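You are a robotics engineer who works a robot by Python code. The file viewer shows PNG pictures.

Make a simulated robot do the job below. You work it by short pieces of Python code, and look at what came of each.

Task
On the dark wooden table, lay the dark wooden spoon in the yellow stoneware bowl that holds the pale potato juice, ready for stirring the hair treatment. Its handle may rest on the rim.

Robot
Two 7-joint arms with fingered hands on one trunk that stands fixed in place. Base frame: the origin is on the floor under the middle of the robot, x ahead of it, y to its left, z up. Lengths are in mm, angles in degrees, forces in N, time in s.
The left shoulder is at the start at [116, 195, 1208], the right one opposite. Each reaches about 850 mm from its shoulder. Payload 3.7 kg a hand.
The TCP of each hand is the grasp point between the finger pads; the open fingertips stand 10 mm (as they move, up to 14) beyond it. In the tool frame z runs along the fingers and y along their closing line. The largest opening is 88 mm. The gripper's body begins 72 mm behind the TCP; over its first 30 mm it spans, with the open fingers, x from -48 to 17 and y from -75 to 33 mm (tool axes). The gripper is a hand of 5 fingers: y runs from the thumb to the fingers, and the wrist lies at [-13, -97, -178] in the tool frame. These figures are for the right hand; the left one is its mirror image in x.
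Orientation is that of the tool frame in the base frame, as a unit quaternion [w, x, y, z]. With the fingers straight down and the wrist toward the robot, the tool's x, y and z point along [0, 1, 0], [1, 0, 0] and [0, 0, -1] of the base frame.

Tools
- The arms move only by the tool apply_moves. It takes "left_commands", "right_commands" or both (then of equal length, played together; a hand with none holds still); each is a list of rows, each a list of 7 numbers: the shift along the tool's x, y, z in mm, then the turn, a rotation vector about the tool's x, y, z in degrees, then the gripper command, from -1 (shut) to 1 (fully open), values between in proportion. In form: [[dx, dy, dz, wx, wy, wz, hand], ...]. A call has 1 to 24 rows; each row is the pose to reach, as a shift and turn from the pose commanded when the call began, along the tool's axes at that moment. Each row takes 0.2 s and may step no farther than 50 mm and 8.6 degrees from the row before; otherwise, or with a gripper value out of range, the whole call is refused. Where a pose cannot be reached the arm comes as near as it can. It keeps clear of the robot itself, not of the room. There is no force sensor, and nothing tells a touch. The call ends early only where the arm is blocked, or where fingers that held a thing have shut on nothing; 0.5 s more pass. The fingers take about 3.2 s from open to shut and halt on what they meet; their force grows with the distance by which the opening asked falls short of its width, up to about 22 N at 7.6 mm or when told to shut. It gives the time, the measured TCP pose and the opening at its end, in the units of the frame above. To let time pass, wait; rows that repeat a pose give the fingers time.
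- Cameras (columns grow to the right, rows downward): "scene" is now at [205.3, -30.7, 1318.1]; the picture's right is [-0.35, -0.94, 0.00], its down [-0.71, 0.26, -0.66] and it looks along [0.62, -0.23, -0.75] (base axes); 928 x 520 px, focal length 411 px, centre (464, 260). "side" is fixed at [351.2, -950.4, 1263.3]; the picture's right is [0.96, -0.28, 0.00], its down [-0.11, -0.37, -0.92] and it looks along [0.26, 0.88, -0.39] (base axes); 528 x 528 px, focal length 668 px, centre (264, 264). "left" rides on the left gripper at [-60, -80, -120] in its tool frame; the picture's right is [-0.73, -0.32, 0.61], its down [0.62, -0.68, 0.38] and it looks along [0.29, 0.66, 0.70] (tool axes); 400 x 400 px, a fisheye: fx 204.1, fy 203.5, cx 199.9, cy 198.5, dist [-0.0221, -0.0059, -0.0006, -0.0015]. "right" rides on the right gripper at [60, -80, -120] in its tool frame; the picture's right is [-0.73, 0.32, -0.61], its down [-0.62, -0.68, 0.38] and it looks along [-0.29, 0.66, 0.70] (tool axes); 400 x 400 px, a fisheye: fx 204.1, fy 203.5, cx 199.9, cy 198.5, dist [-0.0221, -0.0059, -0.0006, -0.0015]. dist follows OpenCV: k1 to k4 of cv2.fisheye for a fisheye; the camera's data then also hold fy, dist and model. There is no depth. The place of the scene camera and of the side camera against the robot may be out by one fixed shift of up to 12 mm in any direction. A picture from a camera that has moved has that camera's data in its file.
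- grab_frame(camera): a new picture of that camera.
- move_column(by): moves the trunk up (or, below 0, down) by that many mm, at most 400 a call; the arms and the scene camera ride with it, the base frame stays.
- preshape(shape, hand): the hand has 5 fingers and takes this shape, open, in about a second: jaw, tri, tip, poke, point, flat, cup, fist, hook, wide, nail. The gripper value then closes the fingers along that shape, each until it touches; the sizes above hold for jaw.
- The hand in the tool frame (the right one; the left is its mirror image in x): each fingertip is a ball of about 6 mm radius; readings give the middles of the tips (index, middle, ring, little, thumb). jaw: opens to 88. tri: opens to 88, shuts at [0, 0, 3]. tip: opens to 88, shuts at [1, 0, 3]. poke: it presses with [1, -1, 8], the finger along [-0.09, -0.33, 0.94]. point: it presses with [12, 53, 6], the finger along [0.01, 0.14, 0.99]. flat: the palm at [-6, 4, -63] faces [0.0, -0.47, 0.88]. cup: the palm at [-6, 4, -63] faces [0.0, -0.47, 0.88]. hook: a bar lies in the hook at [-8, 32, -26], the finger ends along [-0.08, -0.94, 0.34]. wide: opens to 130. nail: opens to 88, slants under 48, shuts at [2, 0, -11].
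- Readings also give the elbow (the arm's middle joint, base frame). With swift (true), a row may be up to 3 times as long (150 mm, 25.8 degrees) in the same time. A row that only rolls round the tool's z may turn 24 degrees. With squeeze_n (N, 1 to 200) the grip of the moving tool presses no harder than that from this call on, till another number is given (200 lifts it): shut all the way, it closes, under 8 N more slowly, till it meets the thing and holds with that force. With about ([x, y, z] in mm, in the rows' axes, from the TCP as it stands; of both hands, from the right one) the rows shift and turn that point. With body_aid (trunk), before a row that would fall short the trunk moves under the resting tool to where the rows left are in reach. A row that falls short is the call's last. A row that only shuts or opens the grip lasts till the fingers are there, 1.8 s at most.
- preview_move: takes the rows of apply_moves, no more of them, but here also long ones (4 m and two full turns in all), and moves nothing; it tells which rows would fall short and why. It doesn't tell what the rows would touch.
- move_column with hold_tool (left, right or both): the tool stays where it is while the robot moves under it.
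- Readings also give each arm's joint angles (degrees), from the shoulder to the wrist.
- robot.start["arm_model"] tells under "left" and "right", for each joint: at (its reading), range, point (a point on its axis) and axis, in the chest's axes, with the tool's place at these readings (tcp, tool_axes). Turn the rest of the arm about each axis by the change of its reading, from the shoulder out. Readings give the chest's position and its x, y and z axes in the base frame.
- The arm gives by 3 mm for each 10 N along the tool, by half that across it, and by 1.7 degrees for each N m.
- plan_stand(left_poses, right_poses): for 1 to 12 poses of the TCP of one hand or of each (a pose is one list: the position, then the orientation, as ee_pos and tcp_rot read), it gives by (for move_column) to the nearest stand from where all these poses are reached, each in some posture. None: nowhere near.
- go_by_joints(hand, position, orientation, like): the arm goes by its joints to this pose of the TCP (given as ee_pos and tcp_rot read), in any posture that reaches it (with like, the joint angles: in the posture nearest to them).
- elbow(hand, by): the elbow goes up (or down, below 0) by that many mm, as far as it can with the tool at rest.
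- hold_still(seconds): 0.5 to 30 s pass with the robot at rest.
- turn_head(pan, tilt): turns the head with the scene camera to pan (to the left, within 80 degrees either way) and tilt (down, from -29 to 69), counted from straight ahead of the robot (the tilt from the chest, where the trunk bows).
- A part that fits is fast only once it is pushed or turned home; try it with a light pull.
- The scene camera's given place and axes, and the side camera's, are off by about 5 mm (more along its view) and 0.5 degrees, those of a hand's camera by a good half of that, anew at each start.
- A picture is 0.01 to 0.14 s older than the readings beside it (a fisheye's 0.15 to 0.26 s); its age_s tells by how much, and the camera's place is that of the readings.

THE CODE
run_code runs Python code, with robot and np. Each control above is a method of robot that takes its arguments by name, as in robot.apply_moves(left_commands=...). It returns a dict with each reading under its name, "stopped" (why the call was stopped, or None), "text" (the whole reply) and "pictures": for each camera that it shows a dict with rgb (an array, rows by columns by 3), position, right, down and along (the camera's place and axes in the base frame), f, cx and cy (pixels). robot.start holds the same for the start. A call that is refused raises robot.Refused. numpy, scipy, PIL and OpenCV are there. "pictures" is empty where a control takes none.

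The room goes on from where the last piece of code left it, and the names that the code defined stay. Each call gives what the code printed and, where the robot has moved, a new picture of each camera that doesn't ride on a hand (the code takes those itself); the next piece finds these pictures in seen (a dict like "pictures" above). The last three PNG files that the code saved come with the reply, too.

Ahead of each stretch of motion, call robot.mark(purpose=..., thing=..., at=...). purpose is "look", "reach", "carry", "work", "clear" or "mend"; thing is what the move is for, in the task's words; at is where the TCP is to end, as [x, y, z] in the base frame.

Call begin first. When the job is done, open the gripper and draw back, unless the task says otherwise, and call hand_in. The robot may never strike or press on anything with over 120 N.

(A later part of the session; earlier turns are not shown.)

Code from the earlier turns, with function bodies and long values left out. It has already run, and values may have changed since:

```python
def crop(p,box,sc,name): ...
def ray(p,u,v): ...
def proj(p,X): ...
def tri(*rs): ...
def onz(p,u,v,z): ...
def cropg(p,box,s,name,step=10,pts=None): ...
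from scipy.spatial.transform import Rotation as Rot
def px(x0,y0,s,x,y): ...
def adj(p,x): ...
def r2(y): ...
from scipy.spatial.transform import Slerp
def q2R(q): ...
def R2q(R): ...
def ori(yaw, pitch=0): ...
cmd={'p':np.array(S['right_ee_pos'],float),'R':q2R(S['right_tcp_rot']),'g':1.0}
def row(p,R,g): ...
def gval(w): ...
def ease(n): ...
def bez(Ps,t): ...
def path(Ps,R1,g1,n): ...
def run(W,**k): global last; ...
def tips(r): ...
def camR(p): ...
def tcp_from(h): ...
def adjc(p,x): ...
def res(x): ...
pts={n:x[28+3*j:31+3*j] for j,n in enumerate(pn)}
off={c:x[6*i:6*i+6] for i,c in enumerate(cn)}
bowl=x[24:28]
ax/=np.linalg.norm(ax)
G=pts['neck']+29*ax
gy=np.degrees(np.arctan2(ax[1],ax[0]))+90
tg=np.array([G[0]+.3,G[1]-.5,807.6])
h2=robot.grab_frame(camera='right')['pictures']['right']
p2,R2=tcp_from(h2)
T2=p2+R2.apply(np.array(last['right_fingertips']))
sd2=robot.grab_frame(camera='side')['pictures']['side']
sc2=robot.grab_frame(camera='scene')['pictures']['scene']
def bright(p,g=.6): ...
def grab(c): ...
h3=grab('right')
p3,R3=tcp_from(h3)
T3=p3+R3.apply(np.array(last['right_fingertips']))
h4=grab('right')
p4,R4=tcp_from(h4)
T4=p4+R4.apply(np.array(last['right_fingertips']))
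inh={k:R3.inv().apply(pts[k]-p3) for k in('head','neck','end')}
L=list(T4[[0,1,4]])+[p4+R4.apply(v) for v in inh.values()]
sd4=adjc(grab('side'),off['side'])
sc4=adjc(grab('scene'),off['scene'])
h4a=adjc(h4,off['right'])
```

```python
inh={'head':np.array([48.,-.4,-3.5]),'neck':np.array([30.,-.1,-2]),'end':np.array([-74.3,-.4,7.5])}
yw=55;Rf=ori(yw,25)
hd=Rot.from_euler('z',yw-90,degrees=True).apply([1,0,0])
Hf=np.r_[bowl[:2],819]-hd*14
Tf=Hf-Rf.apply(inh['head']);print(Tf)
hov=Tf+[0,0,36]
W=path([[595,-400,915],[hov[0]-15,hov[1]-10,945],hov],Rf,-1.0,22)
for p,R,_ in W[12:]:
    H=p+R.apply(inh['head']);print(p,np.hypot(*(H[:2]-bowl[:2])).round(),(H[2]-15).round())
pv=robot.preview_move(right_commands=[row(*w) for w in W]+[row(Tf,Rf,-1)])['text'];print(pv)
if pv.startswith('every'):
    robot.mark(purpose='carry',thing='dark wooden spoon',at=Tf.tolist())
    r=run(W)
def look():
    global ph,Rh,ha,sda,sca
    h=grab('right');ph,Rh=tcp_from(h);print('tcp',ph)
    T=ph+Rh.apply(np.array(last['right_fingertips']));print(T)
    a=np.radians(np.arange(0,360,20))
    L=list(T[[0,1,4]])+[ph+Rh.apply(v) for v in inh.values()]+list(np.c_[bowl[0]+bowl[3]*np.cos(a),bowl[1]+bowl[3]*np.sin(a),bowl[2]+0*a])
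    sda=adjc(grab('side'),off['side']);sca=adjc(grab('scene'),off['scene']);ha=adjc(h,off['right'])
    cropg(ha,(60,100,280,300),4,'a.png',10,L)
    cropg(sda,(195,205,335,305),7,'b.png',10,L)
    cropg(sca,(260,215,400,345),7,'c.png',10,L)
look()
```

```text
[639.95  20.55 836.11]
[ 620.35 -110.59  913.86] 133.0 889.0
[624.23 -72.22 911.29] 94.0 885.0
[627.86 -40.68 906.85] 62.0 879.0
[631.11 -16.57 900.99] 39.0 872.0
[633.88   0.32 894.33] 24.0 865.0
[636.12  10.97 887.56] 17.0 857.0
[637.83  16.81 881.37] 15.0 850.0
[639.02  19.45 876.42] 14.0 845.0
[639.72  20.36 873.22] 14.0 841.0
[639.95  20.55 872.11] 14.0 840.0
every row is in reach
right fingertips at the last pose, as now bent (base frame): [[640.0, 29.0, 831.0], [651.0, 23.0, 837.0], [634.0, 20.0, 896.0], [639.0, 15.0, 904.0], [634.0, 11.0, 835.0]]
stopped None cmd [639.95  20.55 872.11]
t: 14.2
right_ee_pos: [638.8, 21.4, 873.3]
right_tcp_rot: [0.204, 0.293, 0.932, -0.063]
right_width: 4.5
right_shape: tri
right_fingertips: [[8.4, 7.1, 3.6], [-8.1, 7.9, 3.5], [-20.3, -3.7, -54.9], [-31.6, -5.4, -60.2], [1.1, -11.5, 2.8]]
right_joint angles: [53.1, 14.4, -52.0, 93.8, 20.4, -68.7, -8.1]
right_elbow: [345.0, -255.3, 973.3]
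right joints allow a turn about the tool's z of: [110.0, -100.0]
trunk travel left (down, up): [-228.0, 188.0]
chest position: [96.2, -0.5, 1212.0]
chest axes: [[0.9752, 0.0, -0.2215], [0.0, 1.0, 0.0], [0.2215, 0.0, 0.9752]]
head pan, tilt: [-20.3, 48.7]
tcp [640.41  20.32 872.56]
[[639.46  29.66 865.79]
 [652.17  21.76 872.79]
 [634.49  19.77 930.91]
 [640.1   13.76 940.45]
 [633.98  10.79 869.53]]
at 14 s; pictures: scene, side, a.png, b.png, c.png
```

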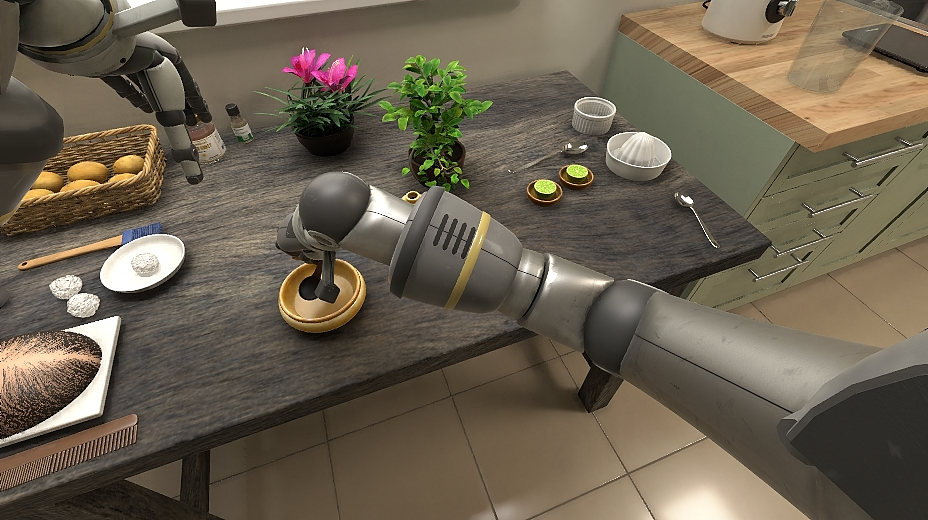

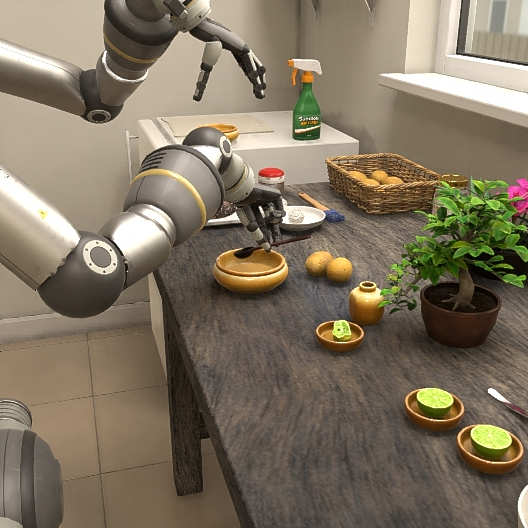

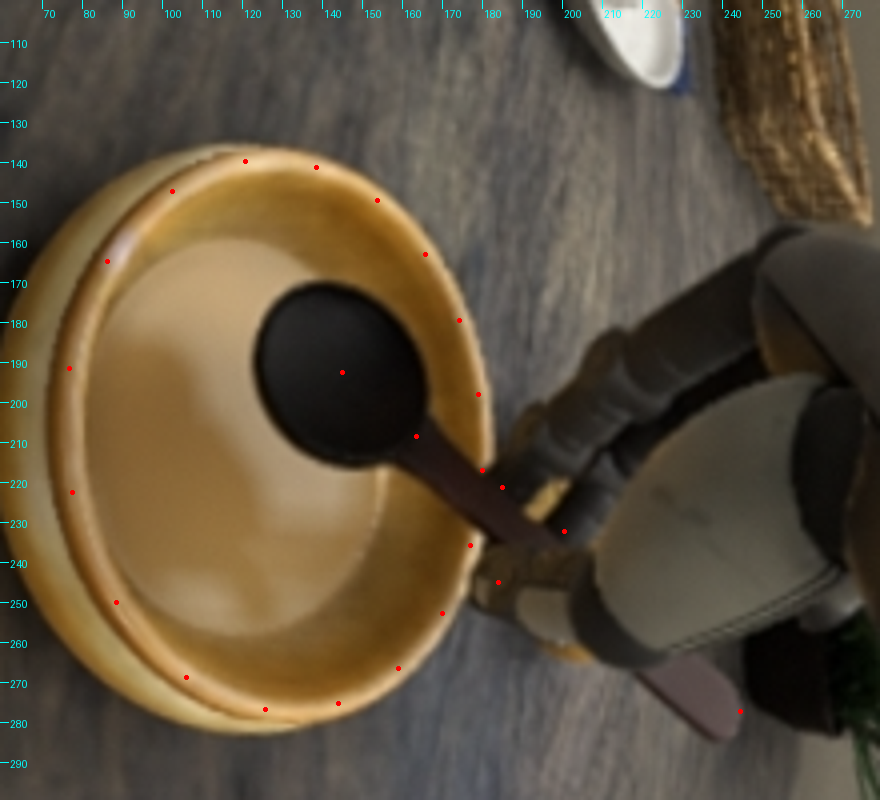

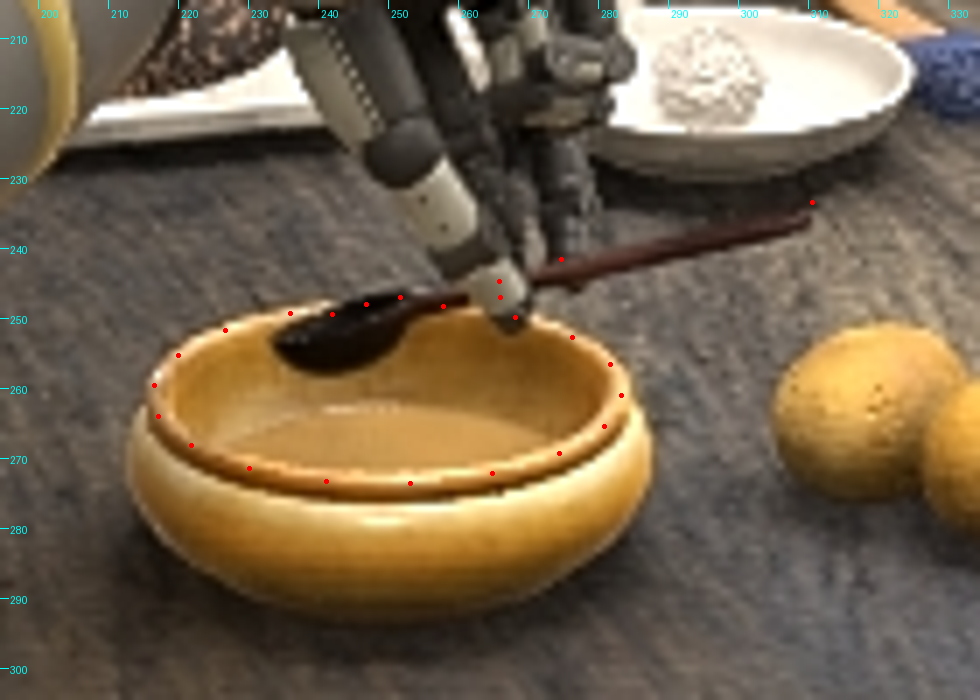

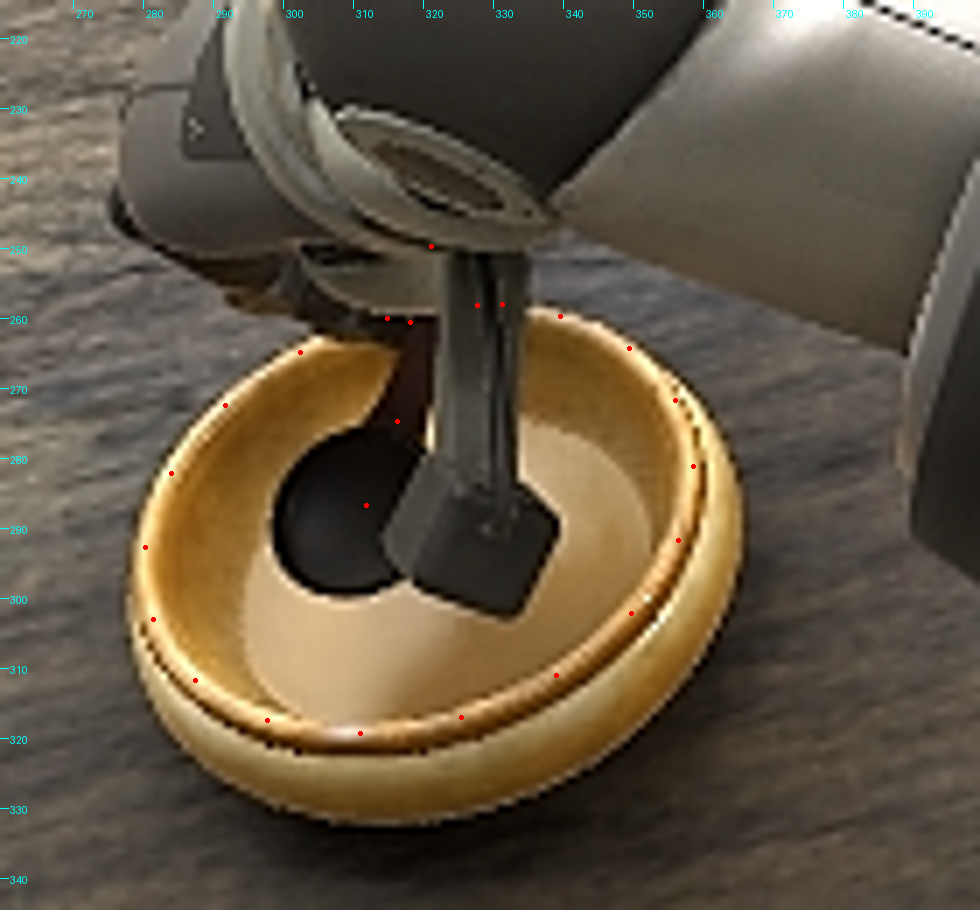

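```python
tg=np.array([Tf[0],Tf[1],837.0])
robot.mark(purpose='carry',thing='dark wooden spoon',at=tg.tolist())
r=run(path([tg],Rf,-1.0,8))
look()
```

```text
stopped None cmd [639.95  20.55 837.  ]
t: 16.1
right_ee_pos: [639.7, 20.6, 839.7]
right_tcp_rot: [0.206, 0.293, 0.932, -0.063]
right_width: 5.2
right_shape: tri
right_fingertips: [[7.0, 6.3, 3.4], [-8.1, 7.9, 3.5], [-20.3, -3.7, -54.9], [-31.6, -5.4, -60.2], [-1.3, -11.1, 2.0]]
right_joint angles: [50.6, 14.4, -52.9, 90.6, 18.4, -63.7, -8.4]
right_elbow: [330.6, -255.5, 957.4]
right joints allow a turn about the tool's z of: [110.0, -120.0]
trunk travel left (down, up): [-228.0, 188.0]
chest position: [96.0, -0.5, 1212.1]
chest axes: [[0.9752, 0.0, -0.2211], [0.0, 1.0, 0.0], [0.2211, 0.0, 0.9752]]
head pan, tilt: [-20.3, 48.7]
tcp [639.77  20.59 839.14]
[[639.35  28.61 833.16]
 [651.53  22.02 839.4 ]
 [633.73  19.85 897.47]
 [639.32  13.8  907.  ]
 [635.08  10.34 837.8 ]]
at 16 s; pictures: scene, side, a.png, b.png, c.png
```

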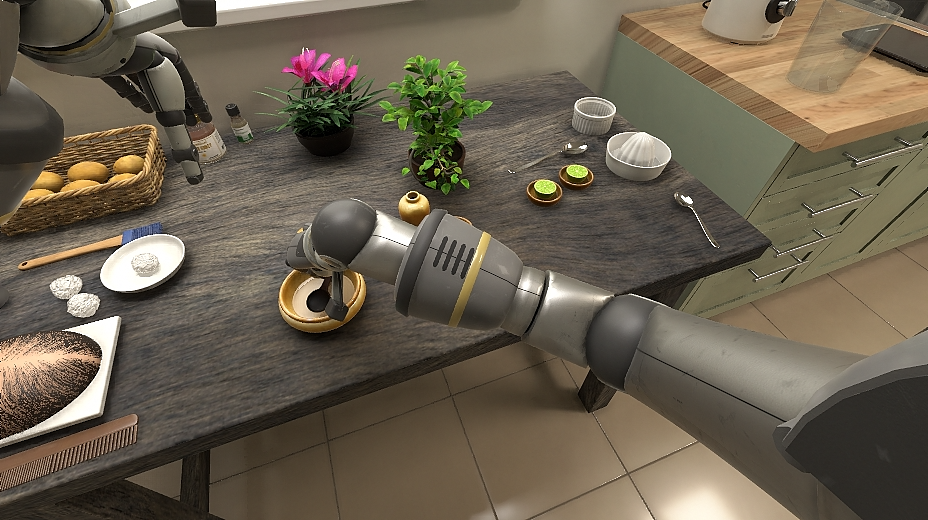

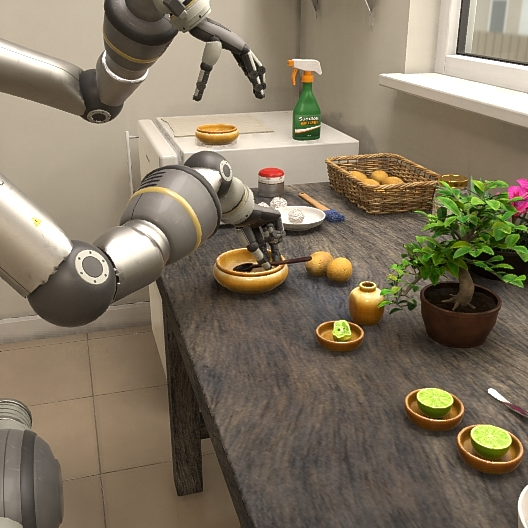

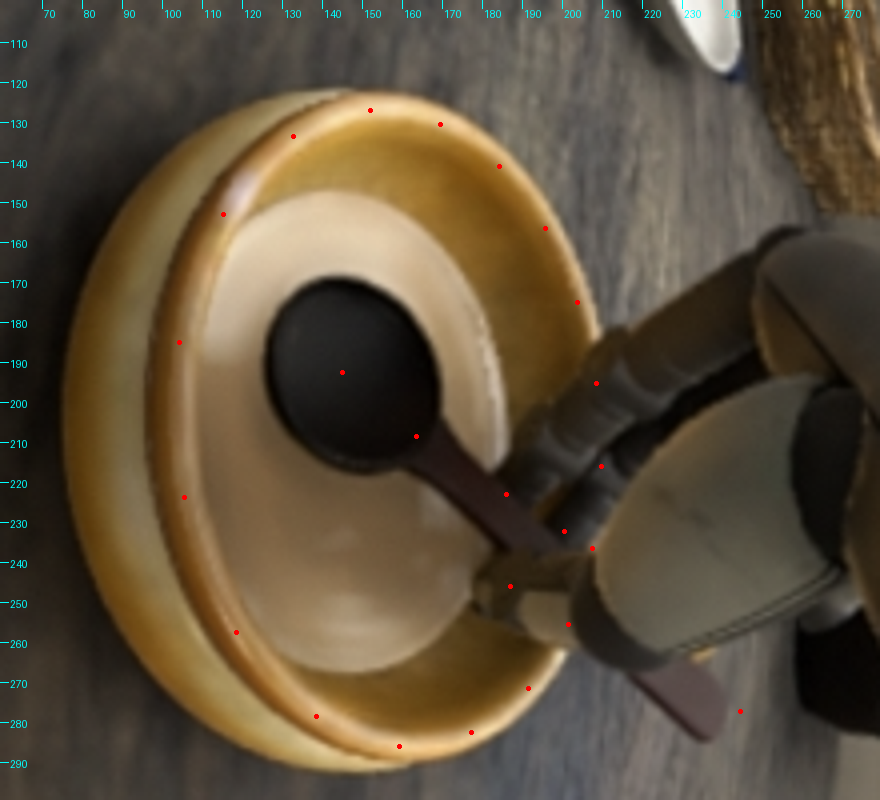

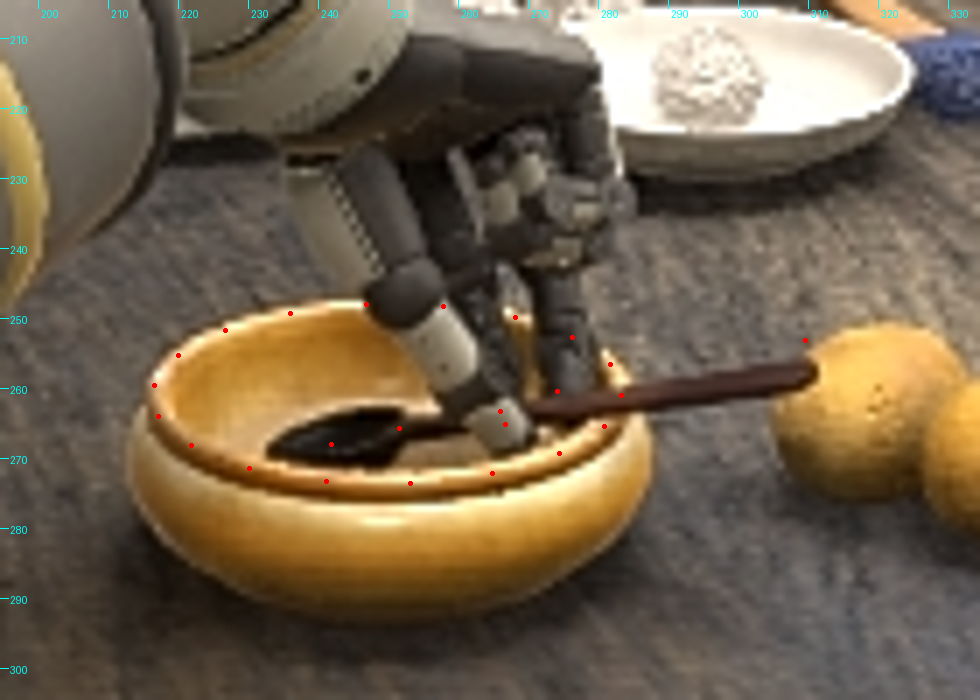

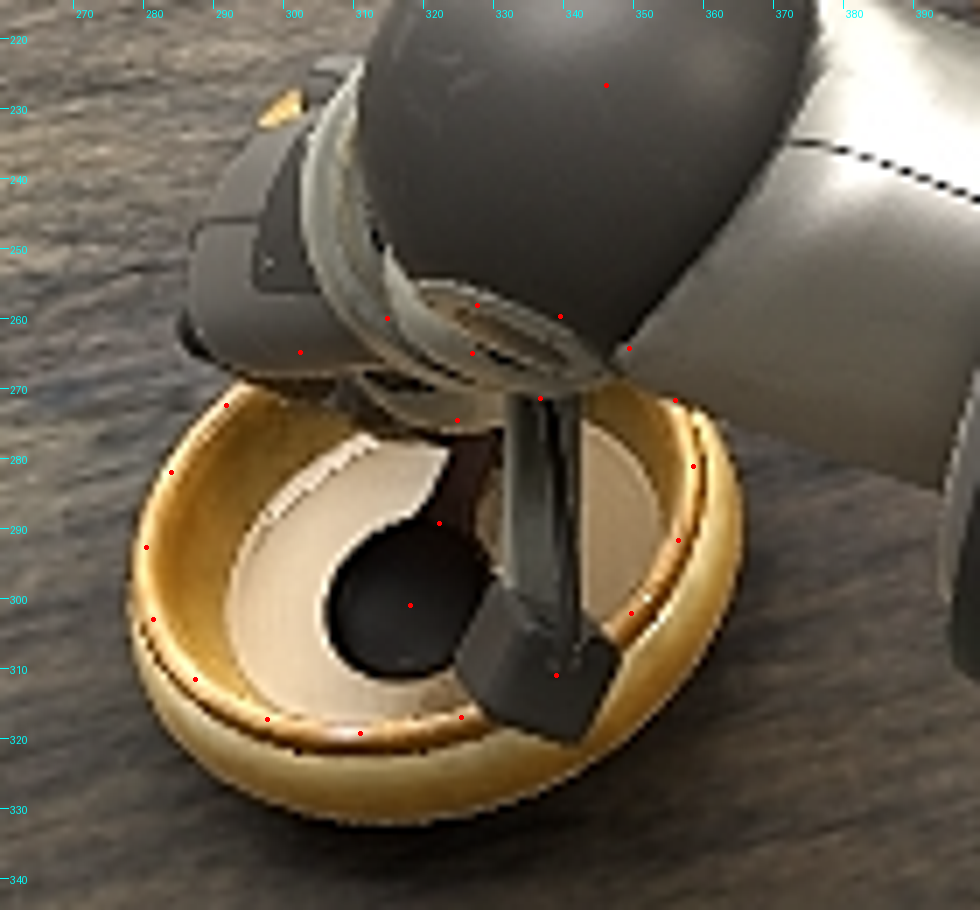

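```python
robot.mark(purpose='clear',thing='dark wooden spoon',at=[560.,-190.,990.])
r=run([(cmd['p'],cmd['R'],gval(23))])
look()
```

```text
stopped None cmd [639.95  20.55 837.  ]
t: 17.8
right_ee_pos: [638.3, 19.9, 838.8]
right_tcp_rot: [0.204, 0.293, 0.932, -0.064]
right_width: 21.1
right_shape: tri
right_fingertips: [[6.9, 17.2, 3.8], [-6.3, 17.1, 2.6], [-21.0, -5.9, -47.1], [-32.0, -7.6, -54.0], [0.6, -19.1, 3.5]]
right_joint angles: [50.5, 14.4, -52.9, 90.6, 18.4, -63.7, -8.3]
right_elbow: [333.7, -253.7, 959.2]
right joints allow a turn about the tool's z of: [110.0, -120.0]
trunk travel left (down, up): [-228.0, 188.0]
chest position: [96.2, -0.5, 1212.0]
chest axes: [[0.9752, 0.0, -0.2214], [0.0, 1.0, 0.0], [0.2214, 0.0, 0.9752]]
head pan, tilt: [-20.3, 48.7]
tcp [638.5   20.49 838.04]
[[644.51  37.29 831.77]
 [653.87  30.61 838.37]
 [634.53  15.83 889.59]
 [639.37  10.34 900.44]
 [628.33   4.31 834.54]]
at 18 s; pictures: scene, side, a.png, b.png, c.png
```

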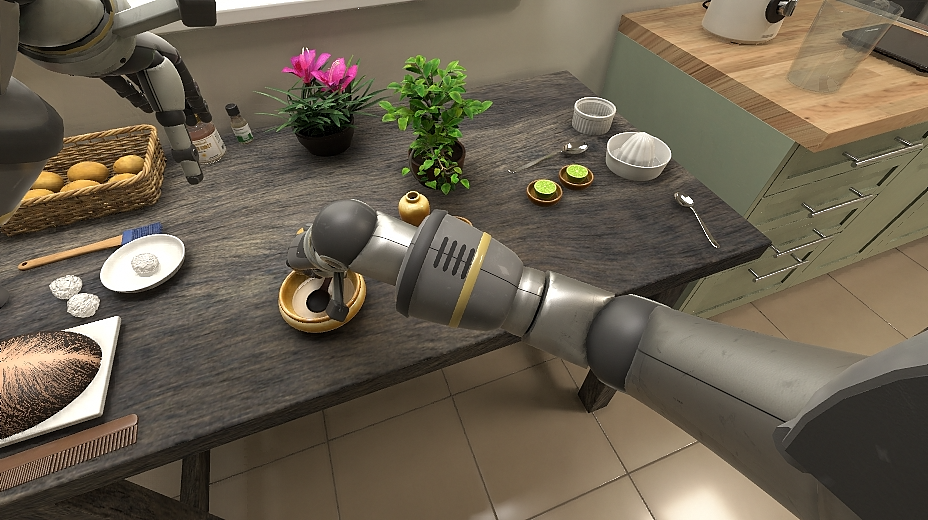

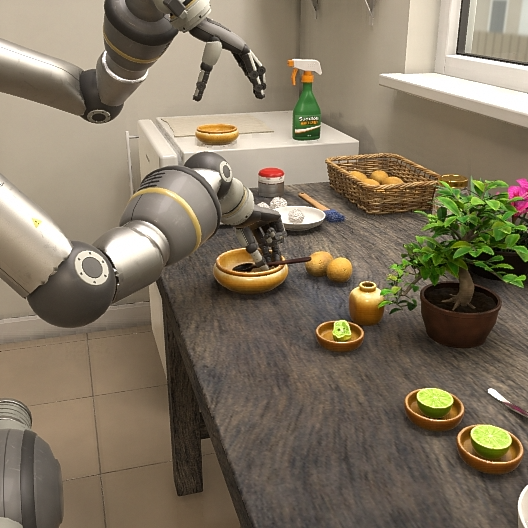

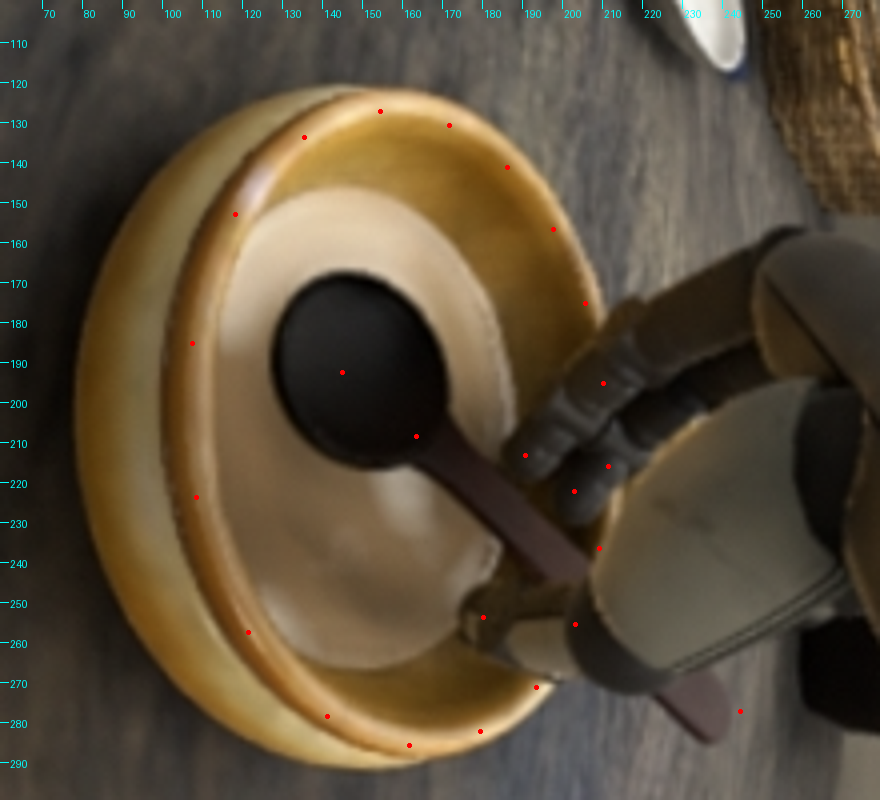

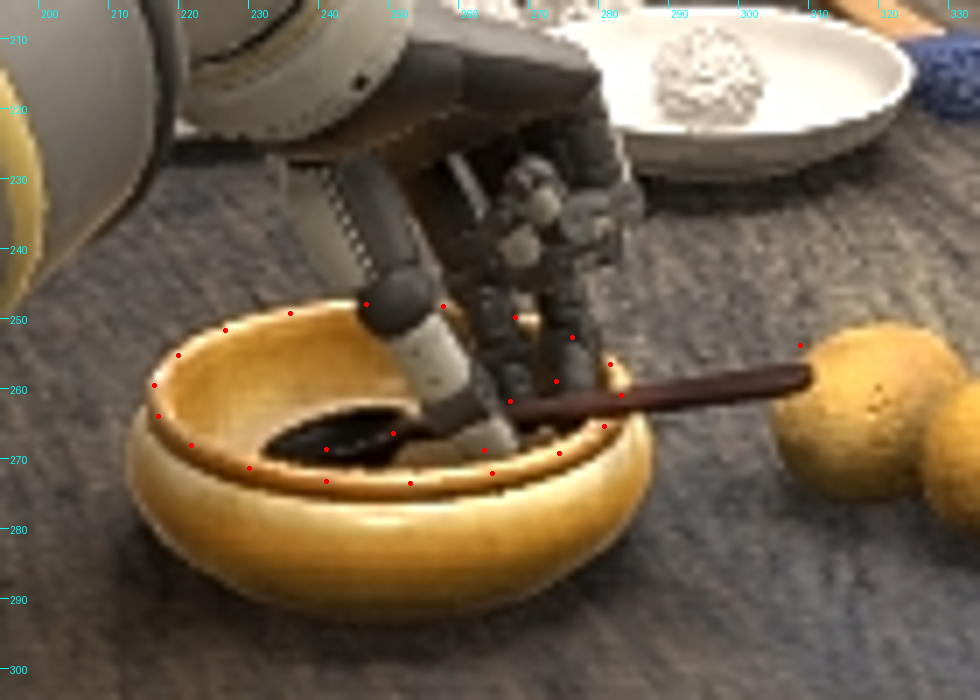

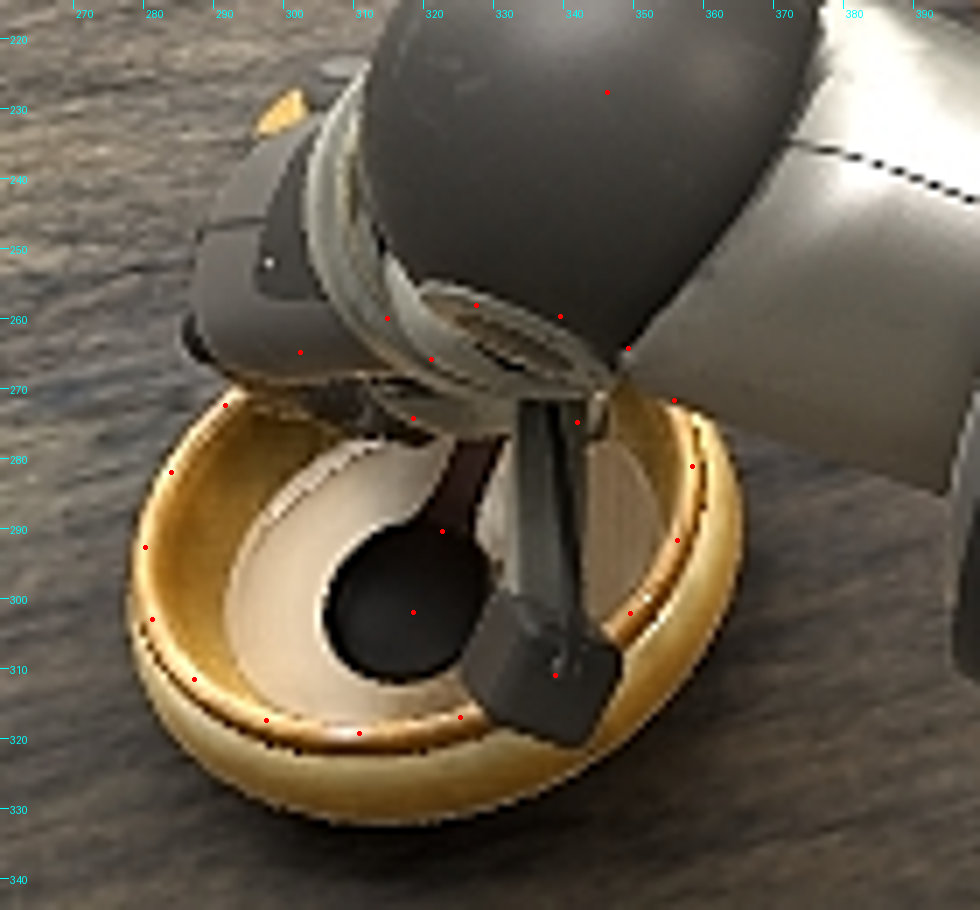

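```python
p0=cmd['p'].copy();g0=cmd['g'];end=np.array([560.,-170.,980.]);Re=ori(45,5)
sl=Slerp([0,1],Rot.concatenate([cmd['R'],Re]))
W=[]
ts=ease(18)
for i,t in enumerate(ts):
    p=bez([p0,p0+[0,0,70]-hd*14,p0+[-25,-10,110],end],t)
    u=np.clip((t-.17)/.83,0,1)
    W.append((p,sl(u),float(g0+(1-g0)*np.clip((i-4)/12,0,1))))
print(np.array([np.r_[w[0]-p0,w[2]] for w in W[:8]]))
pv=robot.preview_move(right_commands=[row(*w) for w in W])['text'];print(pv)
if pv.startswith('every'):
    robot.mark(purpose='clear',thing='dark wooden spoon',at=end.tolist())
    r=run(W)
import time; time.sleep(2)
a=np.radians(np.arange(0,360,20));L=list(np.c_[bowl[0]+bowl[3]*np.cos(a),bowl[1]+bowl[3]*np.sin(a),bowl[2]+0*a])
cropg(adjc(grab('side'),off['side']),(195,205,335,305),7,'b.png',10,L)
cropg(adjc(grab('scene'),off['scene']),(260,215,400,345),7,'c.png',10,L)
cropg(grab('left'),(250,170,370,290),7,'a.png',10)
```

```text
[[ -0.26   0.18   1.59  -0.48]
 [ -1.04   0.65   6.25  -0.48]
 [ -2.34   1.22  13.67  -0.48]
 [ -4.17   1.53  23.37  -0.48]
 [ -6.57   1.03  34.77  -0.48]
 [ -9.6   -1.    47.23  -0.35]
 [-13.39  -5.4   60.17  -0.23]
 [-18.05 -13.02  73.02  -0.11]]
every row is in reach
right fingertips at the last pose, as now bent (base frame): [[567.0, -153.0, 977.0], [577.0, -163.0, 979.0], [567.0, -186.0, 1030.0], [573.0, -193.0, 1038.0], [547.0, -182.0, 978.0]]
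stopped None cmd [ 560. -170.  980.]
t: 21.9
right_ee_pos: [557.7, -170.8, 979.4]
right_tcp_rot: [0.041, 0.379, 0.924, -0.019]
right_width: 85.4
right_shape: tri
right_fingertips: [[8.4, 49.5, 2.3], [-7.4, 49.7, 3.9], [-21.0, -5.9, -47.1], [-30.8, -6.7, -52.0], [0.2, -50.4, 1.3]]
right_joint angles: [44.6, 40.0, -22.8, 119.2, 55.3, -86.8, -4.4]
right_elbow: [279.2, -399.3, 999.7]
right joints allow a turn about the tool's z of: [70.0, -190.0]
trunk travel left (down, up): [-228.0, 188.0]
chest position: [96.2, -0.6, 1212.0]
chest axes: [[0.9752, 0.0, -0.2215], [0.0, 1.0, 0.0001], [0.2215, -0.0001, 0.9752]]
head pan, tilt: [-20.3, 48.7]
at 22 s; pictures: scene, side, b.png, c.png, a.png
```

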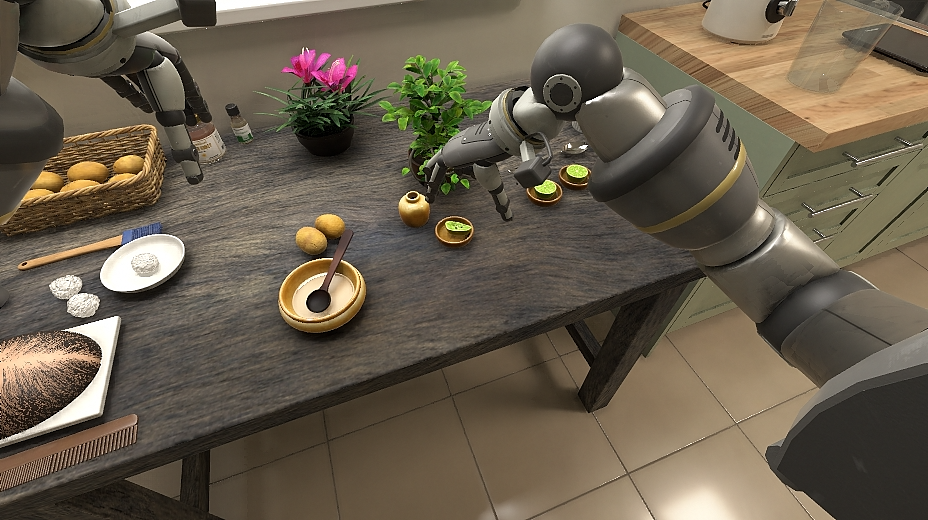

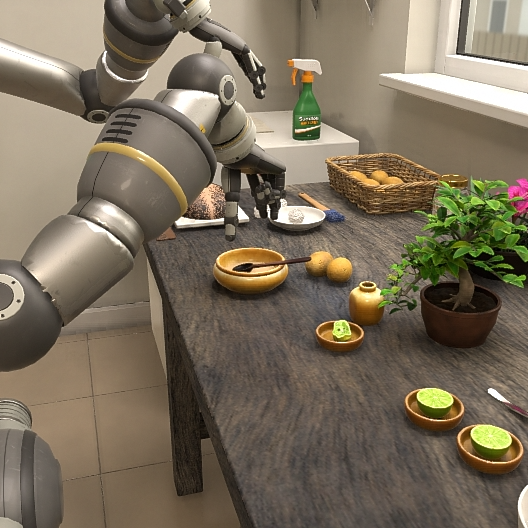

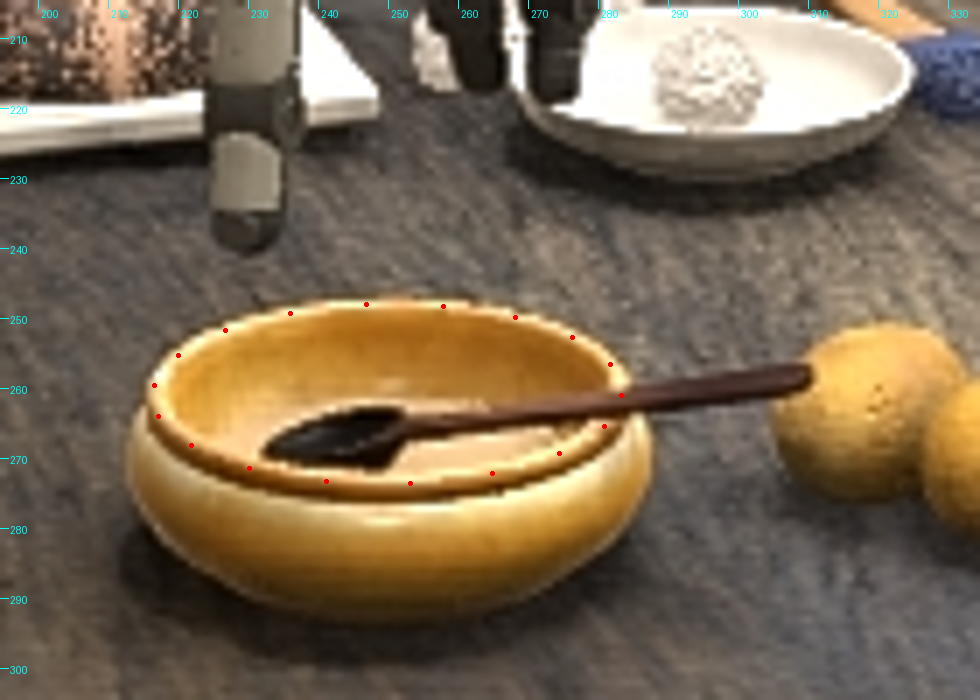

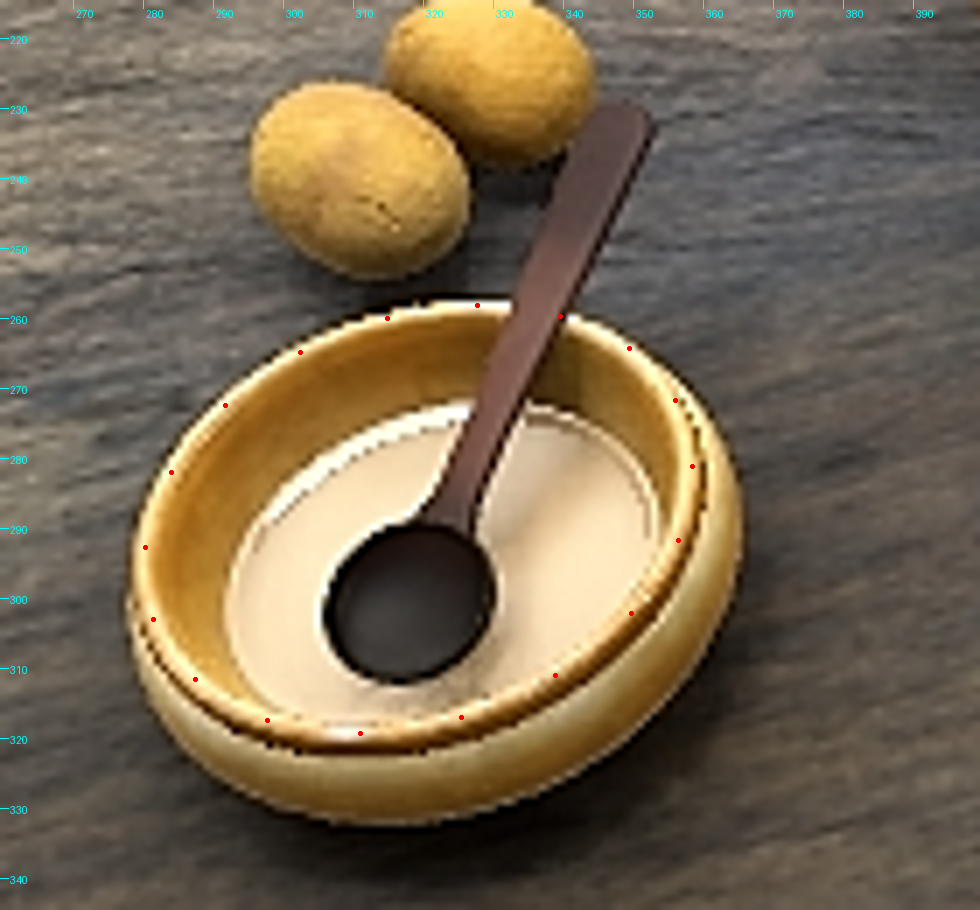

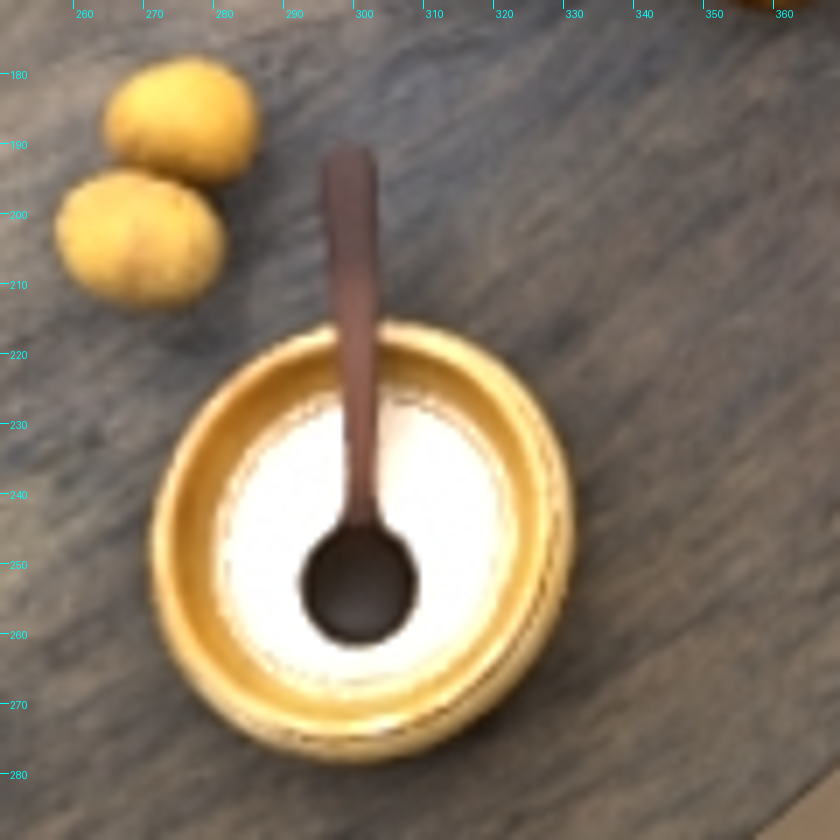

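Request:
hand_in()

```text
Handed in.
```

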